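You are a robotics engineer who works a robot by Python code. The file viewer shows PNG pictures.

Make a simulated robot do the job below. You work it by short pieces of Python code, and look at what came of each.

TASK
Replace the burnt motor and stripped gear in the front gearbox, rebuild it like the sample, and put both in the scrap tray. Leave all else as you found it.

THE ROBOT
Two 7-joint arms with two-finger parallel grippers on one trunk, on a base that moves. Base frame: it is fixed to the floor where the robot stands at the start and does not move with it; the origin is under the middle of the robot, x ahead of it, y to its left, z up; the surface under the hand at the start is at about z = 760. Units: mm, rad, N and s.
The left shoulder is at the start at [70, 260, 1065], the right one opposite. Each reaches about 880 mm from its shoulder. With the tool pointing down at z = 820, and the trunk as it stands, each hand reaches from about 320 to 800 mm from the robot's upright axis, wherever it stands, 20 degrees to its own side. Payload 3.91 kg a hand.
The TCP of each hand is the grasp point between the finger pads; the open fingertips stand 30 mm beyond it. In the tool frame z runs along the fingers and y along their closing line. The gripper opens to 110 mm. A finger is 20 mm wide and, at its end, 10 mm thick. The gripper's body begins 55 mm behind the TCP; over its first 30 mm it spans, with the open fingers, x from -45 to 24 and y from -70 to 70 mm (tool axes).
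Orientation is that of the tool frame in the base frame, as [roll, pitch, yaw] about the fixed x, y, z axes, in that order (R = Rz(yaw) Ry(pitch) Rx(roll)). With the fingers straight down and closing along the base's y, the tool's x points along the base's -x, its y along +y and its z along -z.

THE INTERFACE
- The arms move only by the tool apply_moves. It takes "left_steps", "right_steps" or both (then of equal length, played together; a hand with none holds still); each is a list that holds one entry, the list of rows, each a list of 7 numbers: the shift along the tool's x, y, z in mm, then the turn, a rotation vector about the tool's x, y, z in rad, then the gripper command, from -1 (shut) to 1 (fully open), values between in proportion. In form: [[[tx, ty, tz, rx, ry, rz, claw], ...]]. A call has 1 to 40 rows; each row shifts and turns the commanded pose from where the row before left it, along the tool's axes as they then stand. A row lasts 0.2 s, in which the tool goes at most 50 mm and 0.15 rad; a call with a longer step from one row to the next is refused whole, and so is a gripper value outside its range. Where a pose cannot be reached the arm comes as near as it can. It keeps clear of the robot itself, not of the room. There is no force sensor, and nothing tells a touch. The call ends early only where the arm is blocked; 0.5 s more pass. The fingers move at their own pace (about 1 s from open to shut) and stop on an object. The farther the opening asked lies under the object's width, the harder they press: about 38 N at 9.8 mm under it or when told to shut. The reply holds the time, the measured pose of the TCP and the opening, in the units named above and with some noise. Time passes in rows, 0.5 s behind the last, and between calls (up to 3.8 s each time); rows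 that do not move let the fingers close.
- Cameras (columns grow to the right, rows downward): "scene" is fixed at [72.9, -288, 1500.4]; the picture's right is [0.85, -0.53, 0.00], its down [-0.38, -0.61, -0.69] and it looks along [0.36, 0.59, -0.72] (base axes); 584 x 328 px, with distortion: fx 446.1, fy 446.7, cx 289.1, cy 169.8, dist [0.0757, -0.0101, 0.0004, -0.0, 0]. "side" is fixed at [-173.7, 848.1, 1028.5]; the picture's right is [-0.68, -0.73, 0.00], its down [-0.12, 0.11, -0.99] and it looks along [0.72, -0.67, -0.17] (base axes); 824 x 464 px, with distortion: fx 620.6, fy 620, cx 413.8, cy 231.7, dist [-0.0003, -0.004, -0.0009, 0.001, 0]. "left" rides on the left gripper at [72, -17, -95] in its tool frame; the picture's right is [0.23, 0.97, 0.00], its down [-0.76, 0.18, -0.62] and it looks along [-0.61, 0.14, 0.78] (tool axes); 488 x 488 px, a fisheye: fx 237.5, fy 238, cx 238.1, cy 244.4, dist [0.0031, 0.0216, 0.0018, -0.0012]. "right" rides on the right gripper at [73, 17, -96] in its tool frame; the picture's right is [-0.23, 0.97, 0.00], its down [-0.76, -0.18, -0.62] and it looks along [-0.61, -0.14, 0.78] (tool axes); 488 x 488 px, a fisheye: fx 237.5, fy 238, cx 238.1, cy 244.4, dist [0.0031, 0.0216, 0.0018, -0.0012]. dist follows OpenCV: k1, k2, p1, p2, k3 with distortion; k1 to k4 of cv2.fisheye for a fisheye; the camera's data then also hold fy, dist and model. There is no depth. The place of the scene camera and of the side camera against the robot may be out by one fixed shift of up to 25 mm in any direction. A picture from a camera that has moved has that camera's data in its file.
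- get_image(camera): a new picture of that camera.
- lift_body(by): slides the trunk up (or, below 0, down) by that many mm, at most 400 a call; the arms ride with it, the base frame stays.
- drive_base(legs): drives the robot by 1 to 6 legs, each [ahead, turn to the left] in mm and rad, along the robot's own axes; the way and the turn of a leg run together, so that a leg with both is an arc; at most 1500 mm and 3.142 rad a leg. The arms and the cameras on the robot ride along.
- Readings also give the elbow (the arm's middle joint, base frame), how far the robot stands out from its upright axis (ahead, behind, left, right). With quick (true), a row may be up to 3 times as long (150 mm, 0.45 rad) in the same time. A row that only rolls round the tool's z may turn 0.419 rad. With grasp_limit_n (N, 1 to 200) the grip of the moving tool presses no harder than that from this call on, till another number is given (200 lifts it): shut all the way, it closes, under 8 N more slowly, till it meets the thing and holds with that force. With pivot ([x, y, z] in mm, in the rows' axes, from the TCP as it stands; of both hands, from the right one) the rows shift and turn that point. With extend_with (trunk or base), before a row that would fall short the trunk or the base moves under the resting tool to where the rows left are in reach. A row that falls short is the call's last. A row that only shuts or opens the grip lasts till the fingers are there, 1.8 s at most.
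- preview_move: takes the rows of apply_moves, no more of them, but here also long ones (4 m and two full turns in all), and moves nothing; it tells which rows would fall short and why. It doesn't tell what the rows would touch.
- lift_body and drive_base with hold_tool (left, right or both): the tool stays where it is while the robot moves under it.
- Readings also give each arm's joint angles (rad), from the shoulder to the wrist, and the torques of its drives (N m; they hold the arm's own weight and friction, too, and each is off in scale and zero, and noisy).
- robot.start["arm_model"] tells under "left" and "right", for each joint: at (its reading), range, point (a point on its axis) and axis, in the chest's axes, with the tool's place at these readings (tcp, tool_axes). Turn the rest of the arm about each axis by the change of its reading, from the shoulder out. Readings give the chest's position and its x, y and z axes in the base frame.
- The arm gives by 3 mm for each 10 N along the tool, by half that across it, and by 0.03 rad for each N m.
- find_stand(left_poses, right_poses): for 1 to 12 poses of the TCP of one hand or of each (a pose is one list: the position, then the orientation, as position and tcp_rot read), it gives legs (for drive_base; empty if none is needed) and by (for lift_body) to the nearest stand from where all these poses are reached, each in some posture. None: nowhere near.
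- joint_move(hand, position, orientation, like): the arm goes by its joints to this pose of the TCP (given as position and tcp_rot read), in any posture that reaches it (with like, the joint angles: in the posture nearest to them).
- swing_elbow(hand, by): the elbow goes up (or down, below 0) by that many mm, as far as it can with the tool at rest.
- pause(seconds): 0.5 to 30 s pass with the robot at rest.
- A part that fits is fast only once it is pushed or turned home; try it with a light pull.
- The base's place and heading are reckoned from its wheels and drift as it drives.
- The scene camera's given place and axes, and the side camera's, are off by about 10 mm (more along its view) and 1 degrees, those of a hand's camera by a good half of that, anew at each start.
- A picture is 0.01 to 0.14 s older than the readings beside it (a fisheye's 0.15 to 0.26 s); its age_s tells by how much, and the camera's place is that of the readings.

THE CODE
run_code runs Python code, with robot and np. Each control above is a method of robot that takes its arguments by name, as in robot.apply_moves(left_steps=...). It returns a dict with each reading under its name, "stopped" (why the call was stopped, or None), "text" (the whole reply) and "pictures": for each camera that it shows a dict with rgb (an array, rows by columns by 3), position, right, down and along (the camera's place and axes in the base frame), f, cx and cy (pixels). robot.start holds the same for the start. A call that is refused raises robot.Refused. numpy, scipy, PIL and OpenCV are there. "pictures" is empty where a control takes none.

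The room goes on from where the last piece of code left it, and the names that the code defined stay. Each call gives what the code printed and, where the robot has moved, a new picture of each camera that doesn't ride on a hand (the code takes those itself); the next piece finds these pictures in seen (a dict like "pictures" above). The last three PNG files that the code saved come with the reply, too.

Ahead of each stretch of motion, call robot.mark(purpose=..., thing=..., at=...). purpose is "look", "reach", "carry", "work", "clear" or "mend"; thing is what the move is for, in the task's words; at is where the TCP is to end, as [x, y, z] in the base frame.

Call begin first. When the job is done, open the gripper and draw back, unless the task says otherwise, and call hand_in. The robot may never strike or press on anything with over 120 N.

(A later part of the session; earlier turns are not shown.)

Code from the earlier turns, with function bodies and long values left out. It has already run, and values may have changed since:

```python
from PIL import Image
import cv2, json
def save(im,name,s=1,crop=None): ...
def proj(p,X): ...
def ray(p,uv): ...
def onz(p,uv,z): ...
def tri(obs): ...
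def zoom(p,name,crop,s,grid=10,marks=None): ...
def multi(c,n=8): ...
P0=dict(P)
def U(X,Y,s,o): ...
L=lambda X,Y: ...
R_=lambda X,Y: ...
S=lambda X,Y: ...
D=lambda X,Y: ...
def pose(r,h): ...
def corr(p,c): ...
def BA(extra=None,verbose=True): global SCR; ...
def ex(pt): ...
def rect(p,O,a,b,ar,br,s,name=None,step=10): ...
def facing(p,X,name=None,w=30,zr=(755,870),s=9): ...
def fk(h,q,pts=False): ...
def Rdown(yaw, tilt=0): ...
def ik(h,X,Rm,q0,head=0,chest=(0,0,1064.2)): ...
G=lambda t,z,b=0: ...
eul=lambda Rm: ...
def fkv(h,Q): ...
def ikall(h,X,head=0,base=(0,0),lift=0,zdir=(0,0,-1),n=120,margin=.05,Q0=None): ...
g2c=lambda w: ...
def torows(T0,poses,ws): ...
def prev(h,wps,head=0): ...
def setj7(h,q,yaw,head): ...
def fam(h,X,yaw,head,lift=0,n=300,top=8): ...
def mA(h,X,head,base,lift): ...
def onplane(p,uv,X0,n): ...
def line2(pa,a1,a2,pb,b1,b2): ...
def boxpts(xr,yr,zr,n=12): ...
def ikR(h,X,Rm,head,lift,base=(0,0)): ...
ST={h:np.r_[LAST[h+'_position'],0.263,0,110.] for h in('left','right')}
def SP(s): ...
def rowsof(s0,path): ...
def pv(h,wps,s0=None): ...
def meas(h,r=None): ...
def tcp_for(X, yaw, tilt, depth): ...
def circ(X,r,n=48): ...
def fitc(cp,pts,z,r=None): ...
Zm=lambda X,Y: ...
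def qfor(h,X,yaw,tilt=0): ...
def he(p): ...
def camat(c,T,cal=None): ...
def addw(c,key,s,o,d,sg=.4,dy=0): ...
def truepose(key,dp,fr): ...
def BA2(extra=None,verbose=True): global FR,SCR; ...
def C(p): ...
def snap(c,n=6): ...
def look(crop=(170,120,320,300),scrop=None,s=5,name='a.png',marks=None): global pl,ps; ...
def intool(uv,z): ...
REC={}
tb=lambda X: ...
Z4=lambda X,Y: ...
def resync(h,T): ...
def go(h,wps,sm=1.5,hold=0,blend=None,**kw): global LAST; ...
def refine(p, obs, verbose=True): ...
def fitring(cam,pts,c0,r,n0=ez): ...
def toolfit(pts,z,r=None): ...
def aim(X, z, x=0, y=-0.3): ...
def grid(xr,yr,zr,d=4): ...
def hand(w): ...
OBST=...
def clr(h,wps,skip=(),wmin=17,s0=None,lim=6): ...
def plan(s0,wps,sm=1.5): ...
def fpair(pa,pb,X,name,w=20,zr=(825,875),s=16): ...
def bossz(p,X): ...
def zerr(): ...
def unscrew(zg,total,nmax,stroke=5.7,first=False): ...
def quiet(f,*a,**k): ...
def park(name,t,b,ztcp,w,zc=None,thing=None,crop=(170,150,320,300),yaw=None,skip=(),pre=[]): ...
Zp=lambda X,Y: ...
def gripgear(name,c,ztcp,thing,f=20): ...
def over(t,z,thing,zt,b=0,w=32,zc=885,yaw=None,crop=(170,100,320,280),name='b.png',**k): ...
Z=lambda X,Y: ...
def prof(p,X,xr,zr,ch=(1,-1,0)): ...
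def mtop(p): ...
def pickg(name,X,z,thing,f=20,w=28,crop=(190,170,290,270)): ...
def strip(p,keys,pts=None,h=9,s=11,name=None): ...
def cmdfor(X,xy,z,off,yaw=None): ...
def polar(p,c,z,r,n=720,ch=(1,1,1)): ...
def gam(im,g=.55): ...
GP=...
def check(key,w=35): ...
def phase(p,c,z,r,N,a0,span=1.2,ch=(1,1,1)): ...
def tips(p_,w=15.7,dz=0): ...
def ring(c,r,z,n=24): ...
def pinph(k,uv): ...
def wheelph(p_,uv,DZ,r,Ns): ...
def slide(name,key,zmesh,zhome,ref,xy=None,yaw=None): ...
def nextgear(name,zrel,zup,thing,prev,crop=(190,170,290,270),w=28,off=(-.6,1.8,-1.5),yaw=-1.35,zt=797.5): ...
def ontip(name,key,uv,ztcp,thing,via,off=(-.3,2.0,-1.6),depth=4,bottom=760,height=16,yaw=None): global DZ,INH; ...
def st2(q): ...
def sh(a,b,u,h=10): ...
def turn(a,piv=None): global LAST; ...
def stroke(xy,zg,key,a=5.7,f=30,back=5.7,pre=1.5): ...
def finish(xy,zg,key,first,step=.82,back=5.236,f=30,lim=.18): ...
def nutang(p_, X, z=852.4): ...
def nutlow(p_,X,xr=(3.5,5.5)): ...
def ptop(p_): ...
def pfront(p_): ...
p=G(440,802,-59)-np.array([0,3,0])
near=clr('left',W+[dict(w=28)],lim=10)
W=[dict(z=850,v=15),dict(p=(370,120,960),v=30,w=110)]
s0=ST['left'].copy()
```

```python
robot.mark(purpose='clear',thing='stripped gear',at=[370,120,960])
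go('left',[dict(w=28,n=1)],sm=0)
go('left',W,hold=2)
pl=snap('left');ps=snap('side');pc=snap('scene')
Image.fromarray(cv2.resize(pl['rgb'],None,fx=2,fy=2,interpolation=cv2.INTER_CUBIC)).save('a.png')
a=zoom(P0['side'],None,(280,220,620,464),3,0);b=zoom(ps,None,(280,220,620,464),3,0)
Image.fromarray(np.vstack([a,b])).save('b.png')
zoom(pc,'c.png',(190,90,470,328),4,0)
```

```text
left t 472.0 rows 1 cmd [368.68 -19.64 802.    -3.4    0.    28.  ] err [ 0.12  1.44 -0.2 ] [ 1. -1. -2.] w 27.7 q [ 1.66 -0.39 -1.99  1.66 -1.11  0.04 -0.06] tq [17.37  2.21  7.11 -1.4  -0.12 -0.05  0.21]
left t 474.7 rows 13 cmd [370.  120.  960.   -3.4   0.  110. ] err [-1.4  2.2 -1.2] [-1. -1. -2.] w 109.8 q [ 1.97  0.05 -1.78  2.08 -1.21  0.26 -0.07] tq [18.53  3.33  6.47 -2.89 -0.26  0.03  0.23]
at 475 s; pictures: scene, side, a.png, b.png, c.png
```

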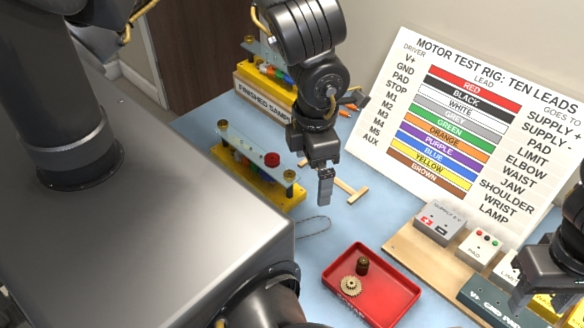

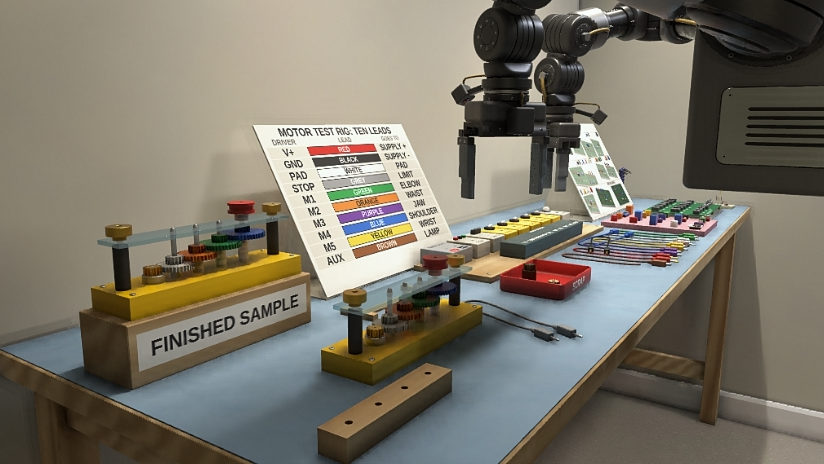

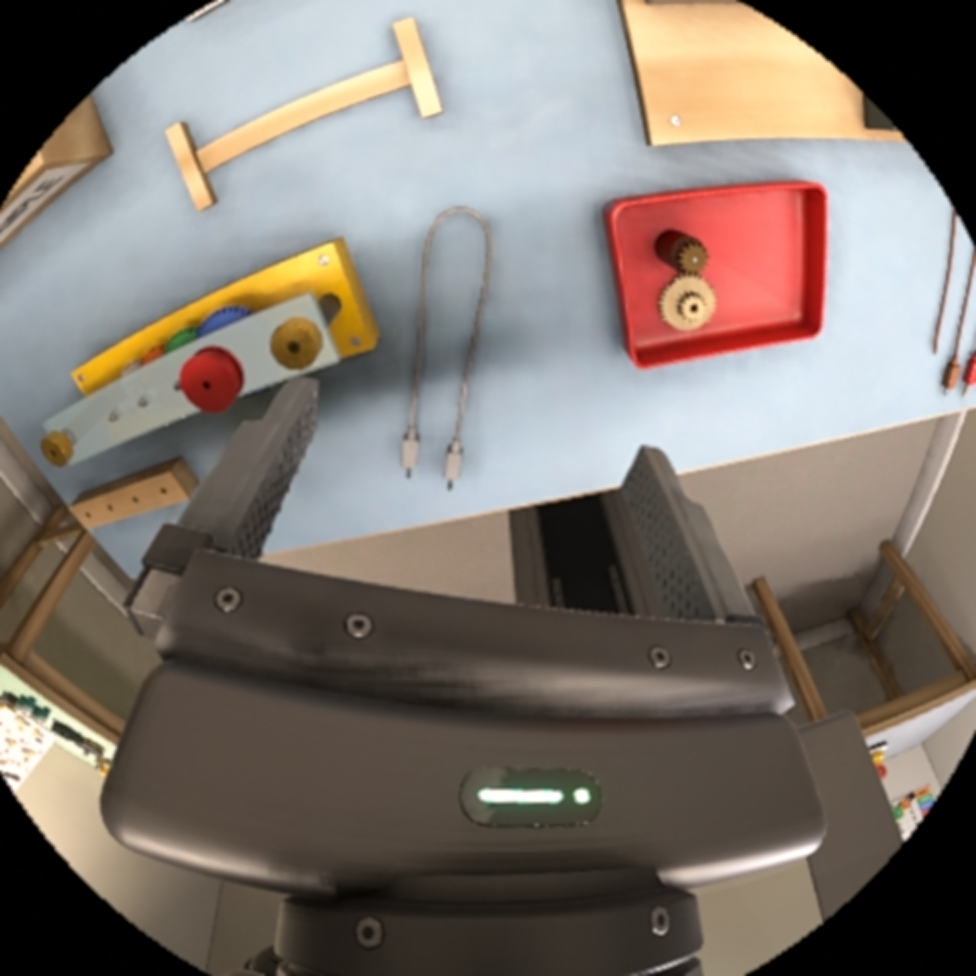

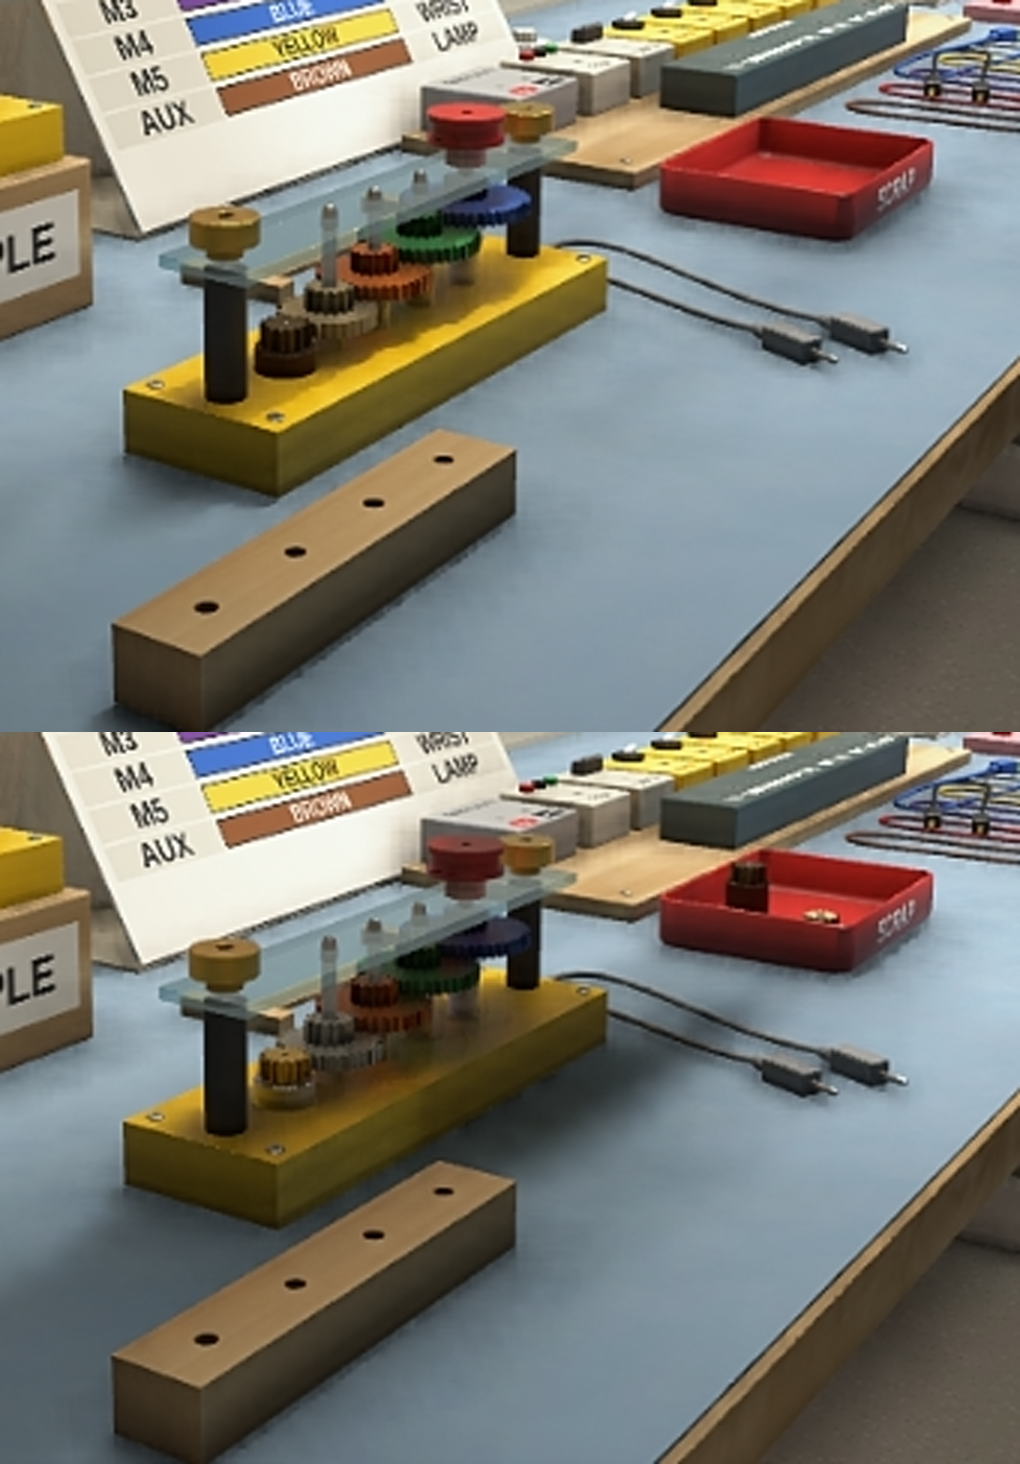

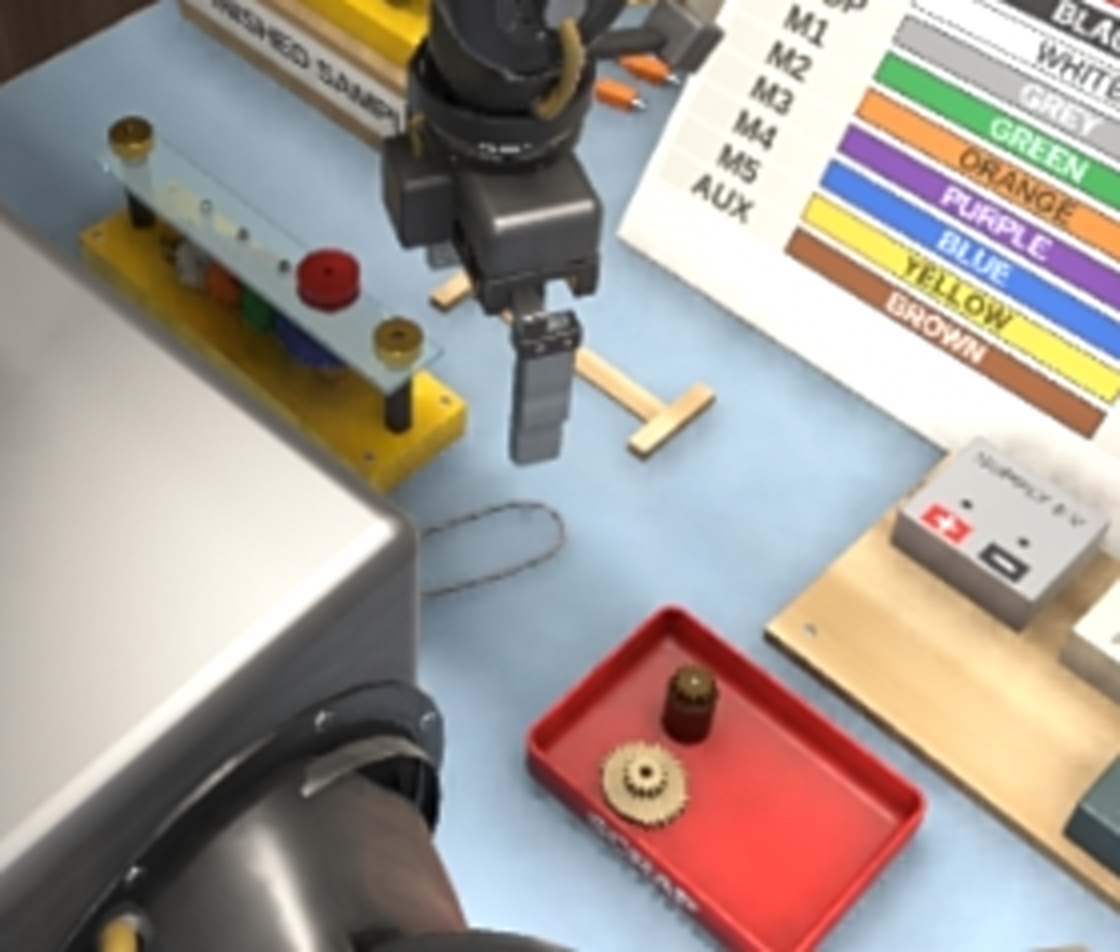

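```python
a=zoom(ps,None,(85,190,310,325),5,0);b=zoom(ps,None,(315,245,495,390),6,0)
Wd=max(a.shape[1],b.shape[1])
pad=lambda x:np.pad(x,((0,0),(0,Wd-x.shape[1]),(0,0)))
Image.fromarray(np.vstack([pad(a),pad(b)])).save('a.png')
i0=P0['side']['rgb'] if isinstance(P0['side'],dict) else P0['side']
Image.fromarray(cv2.resize(np.vstack([i0[100:],ps['rgb'][100:]]),None,fx=1.8,fy=1.8,interpolation=cv2.INTER_CUBIC)).save('b.png')
j0=P0['scene']['rgb'] if isinstance(P0['scene'],dict) else P0['scene']
Image.fromarray(cv2.resize(np.vstack([j0,pc['rgb']]),None,fx=2,fy=2,interpolation=cv2.INTER_CUBIC)).save('c.png')
```

```text
at 475 s; pictures: a.png, b.png, c.png
```

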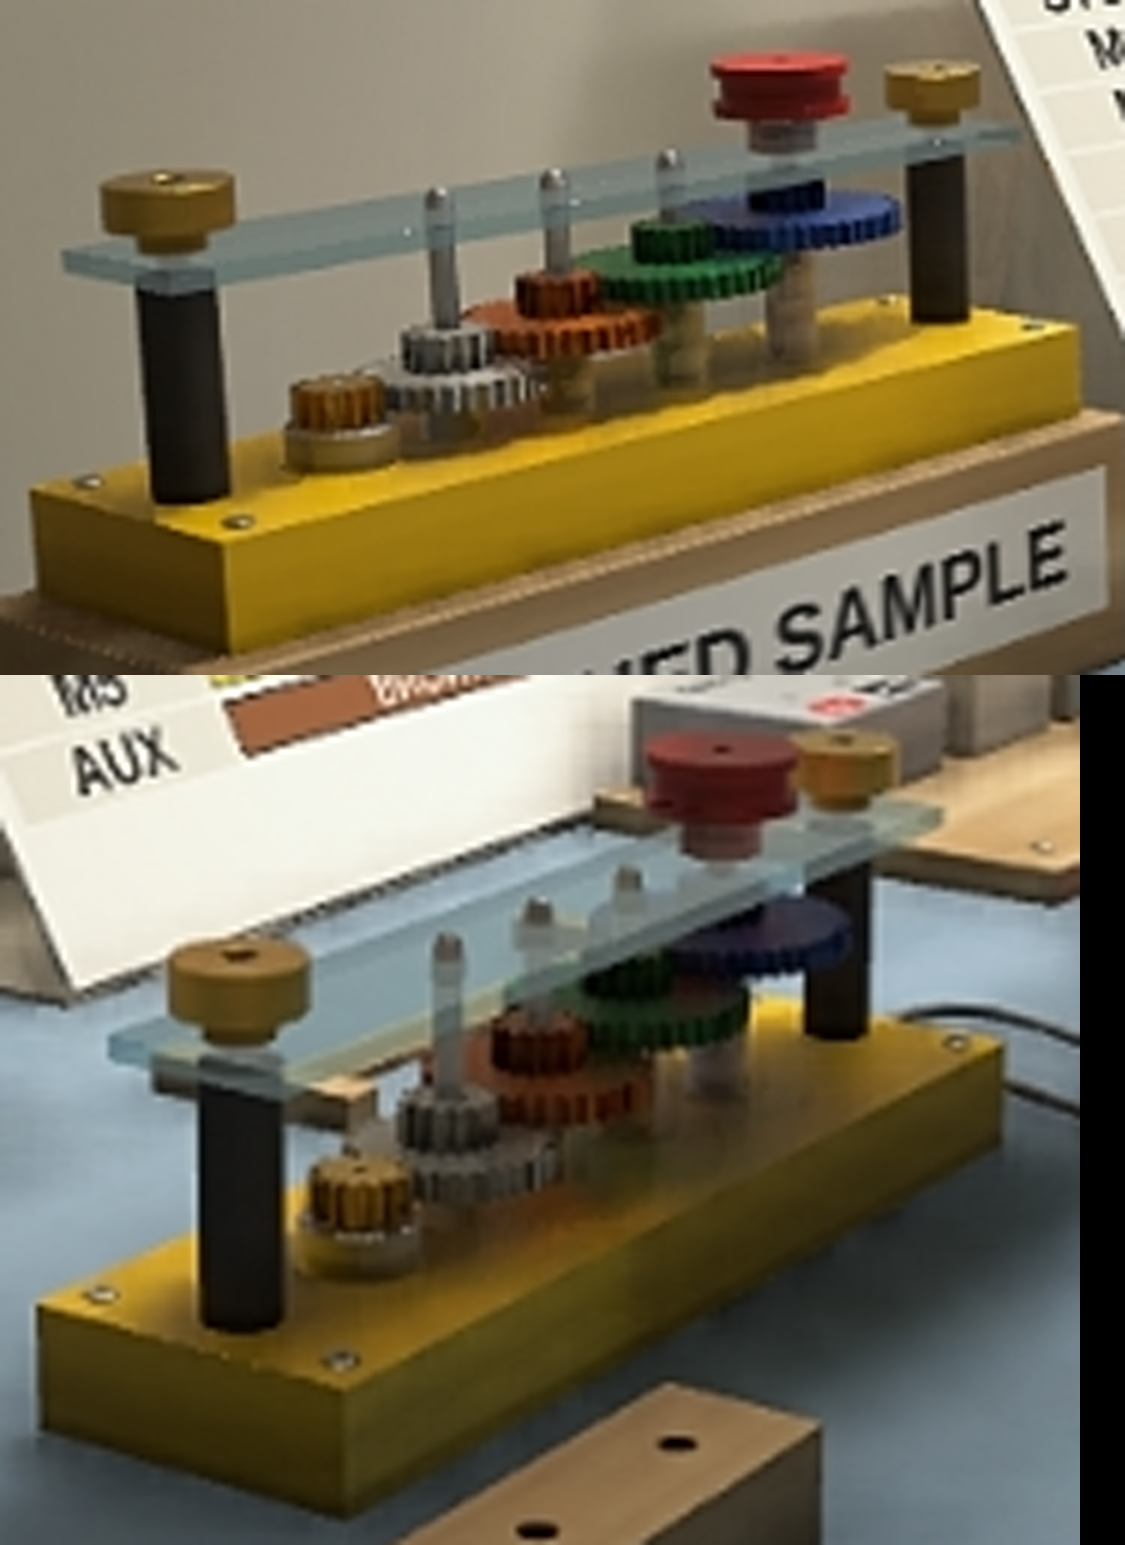

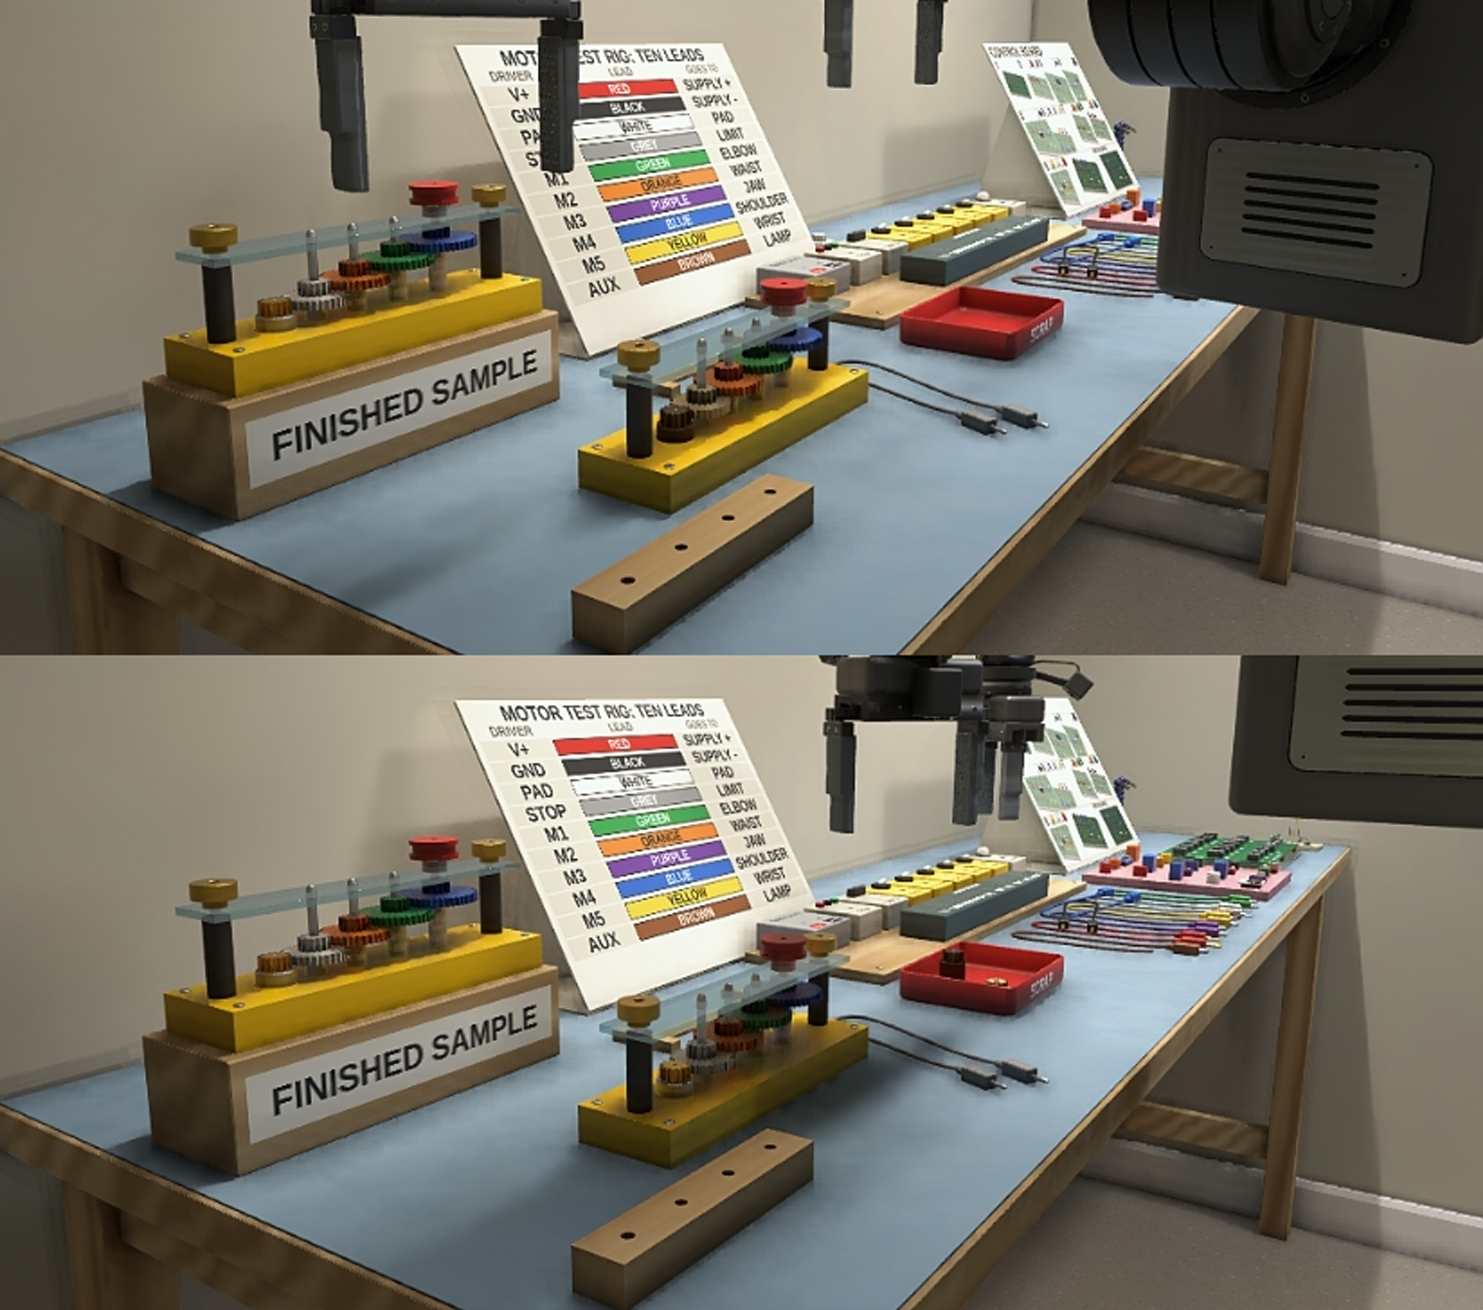

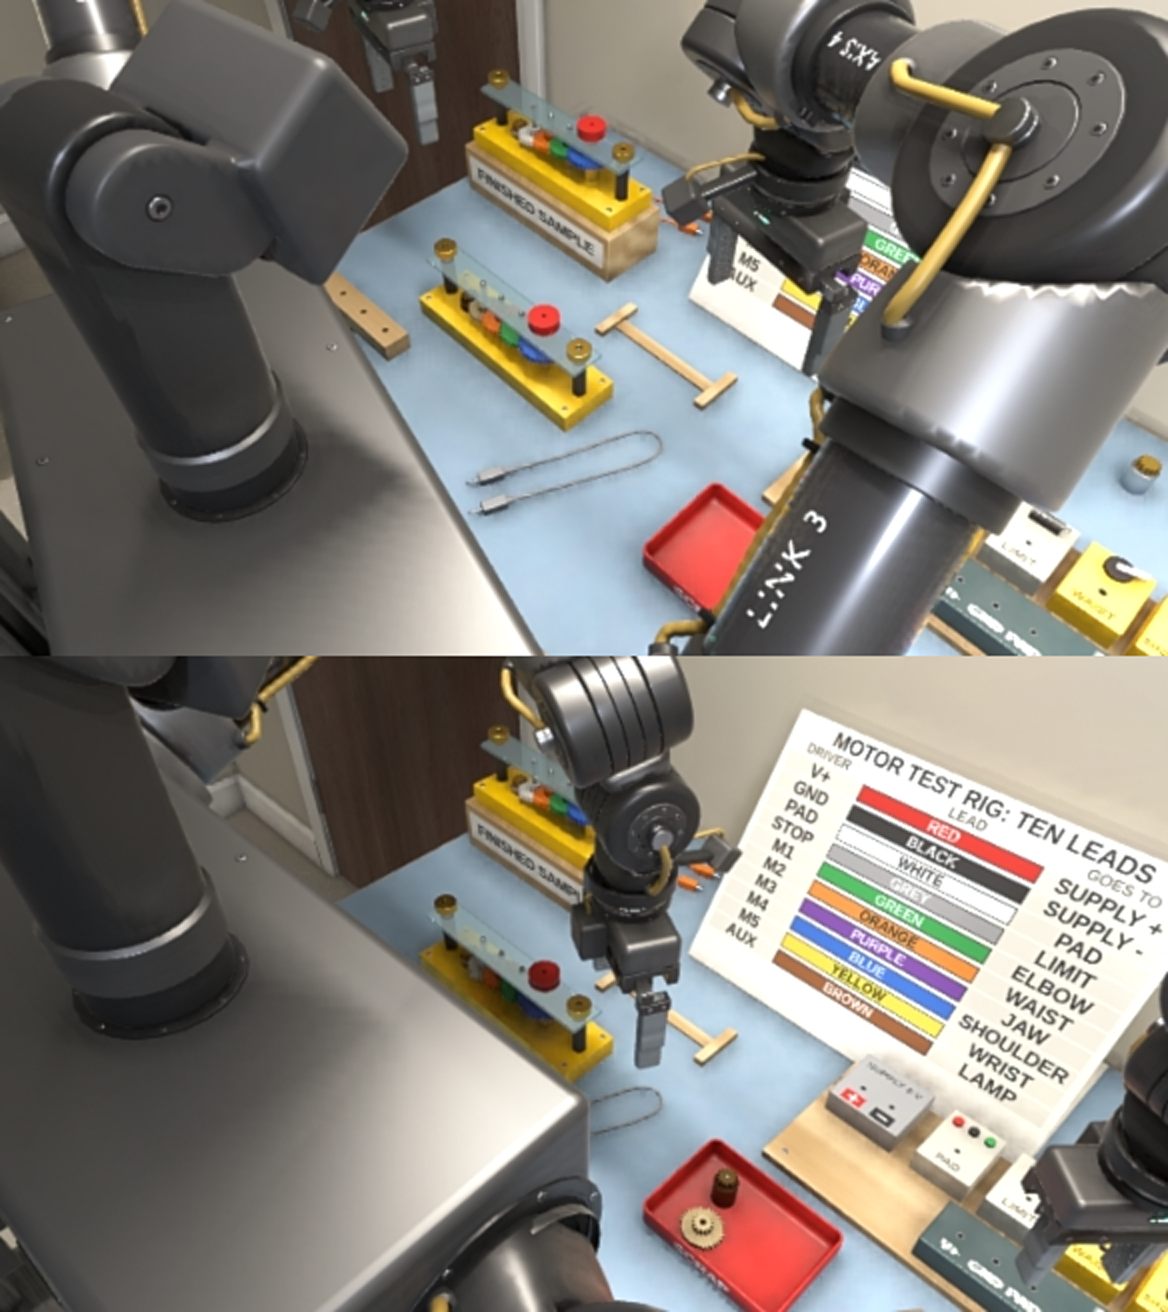

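Request:
hand_in()

```text
Handed in.
```

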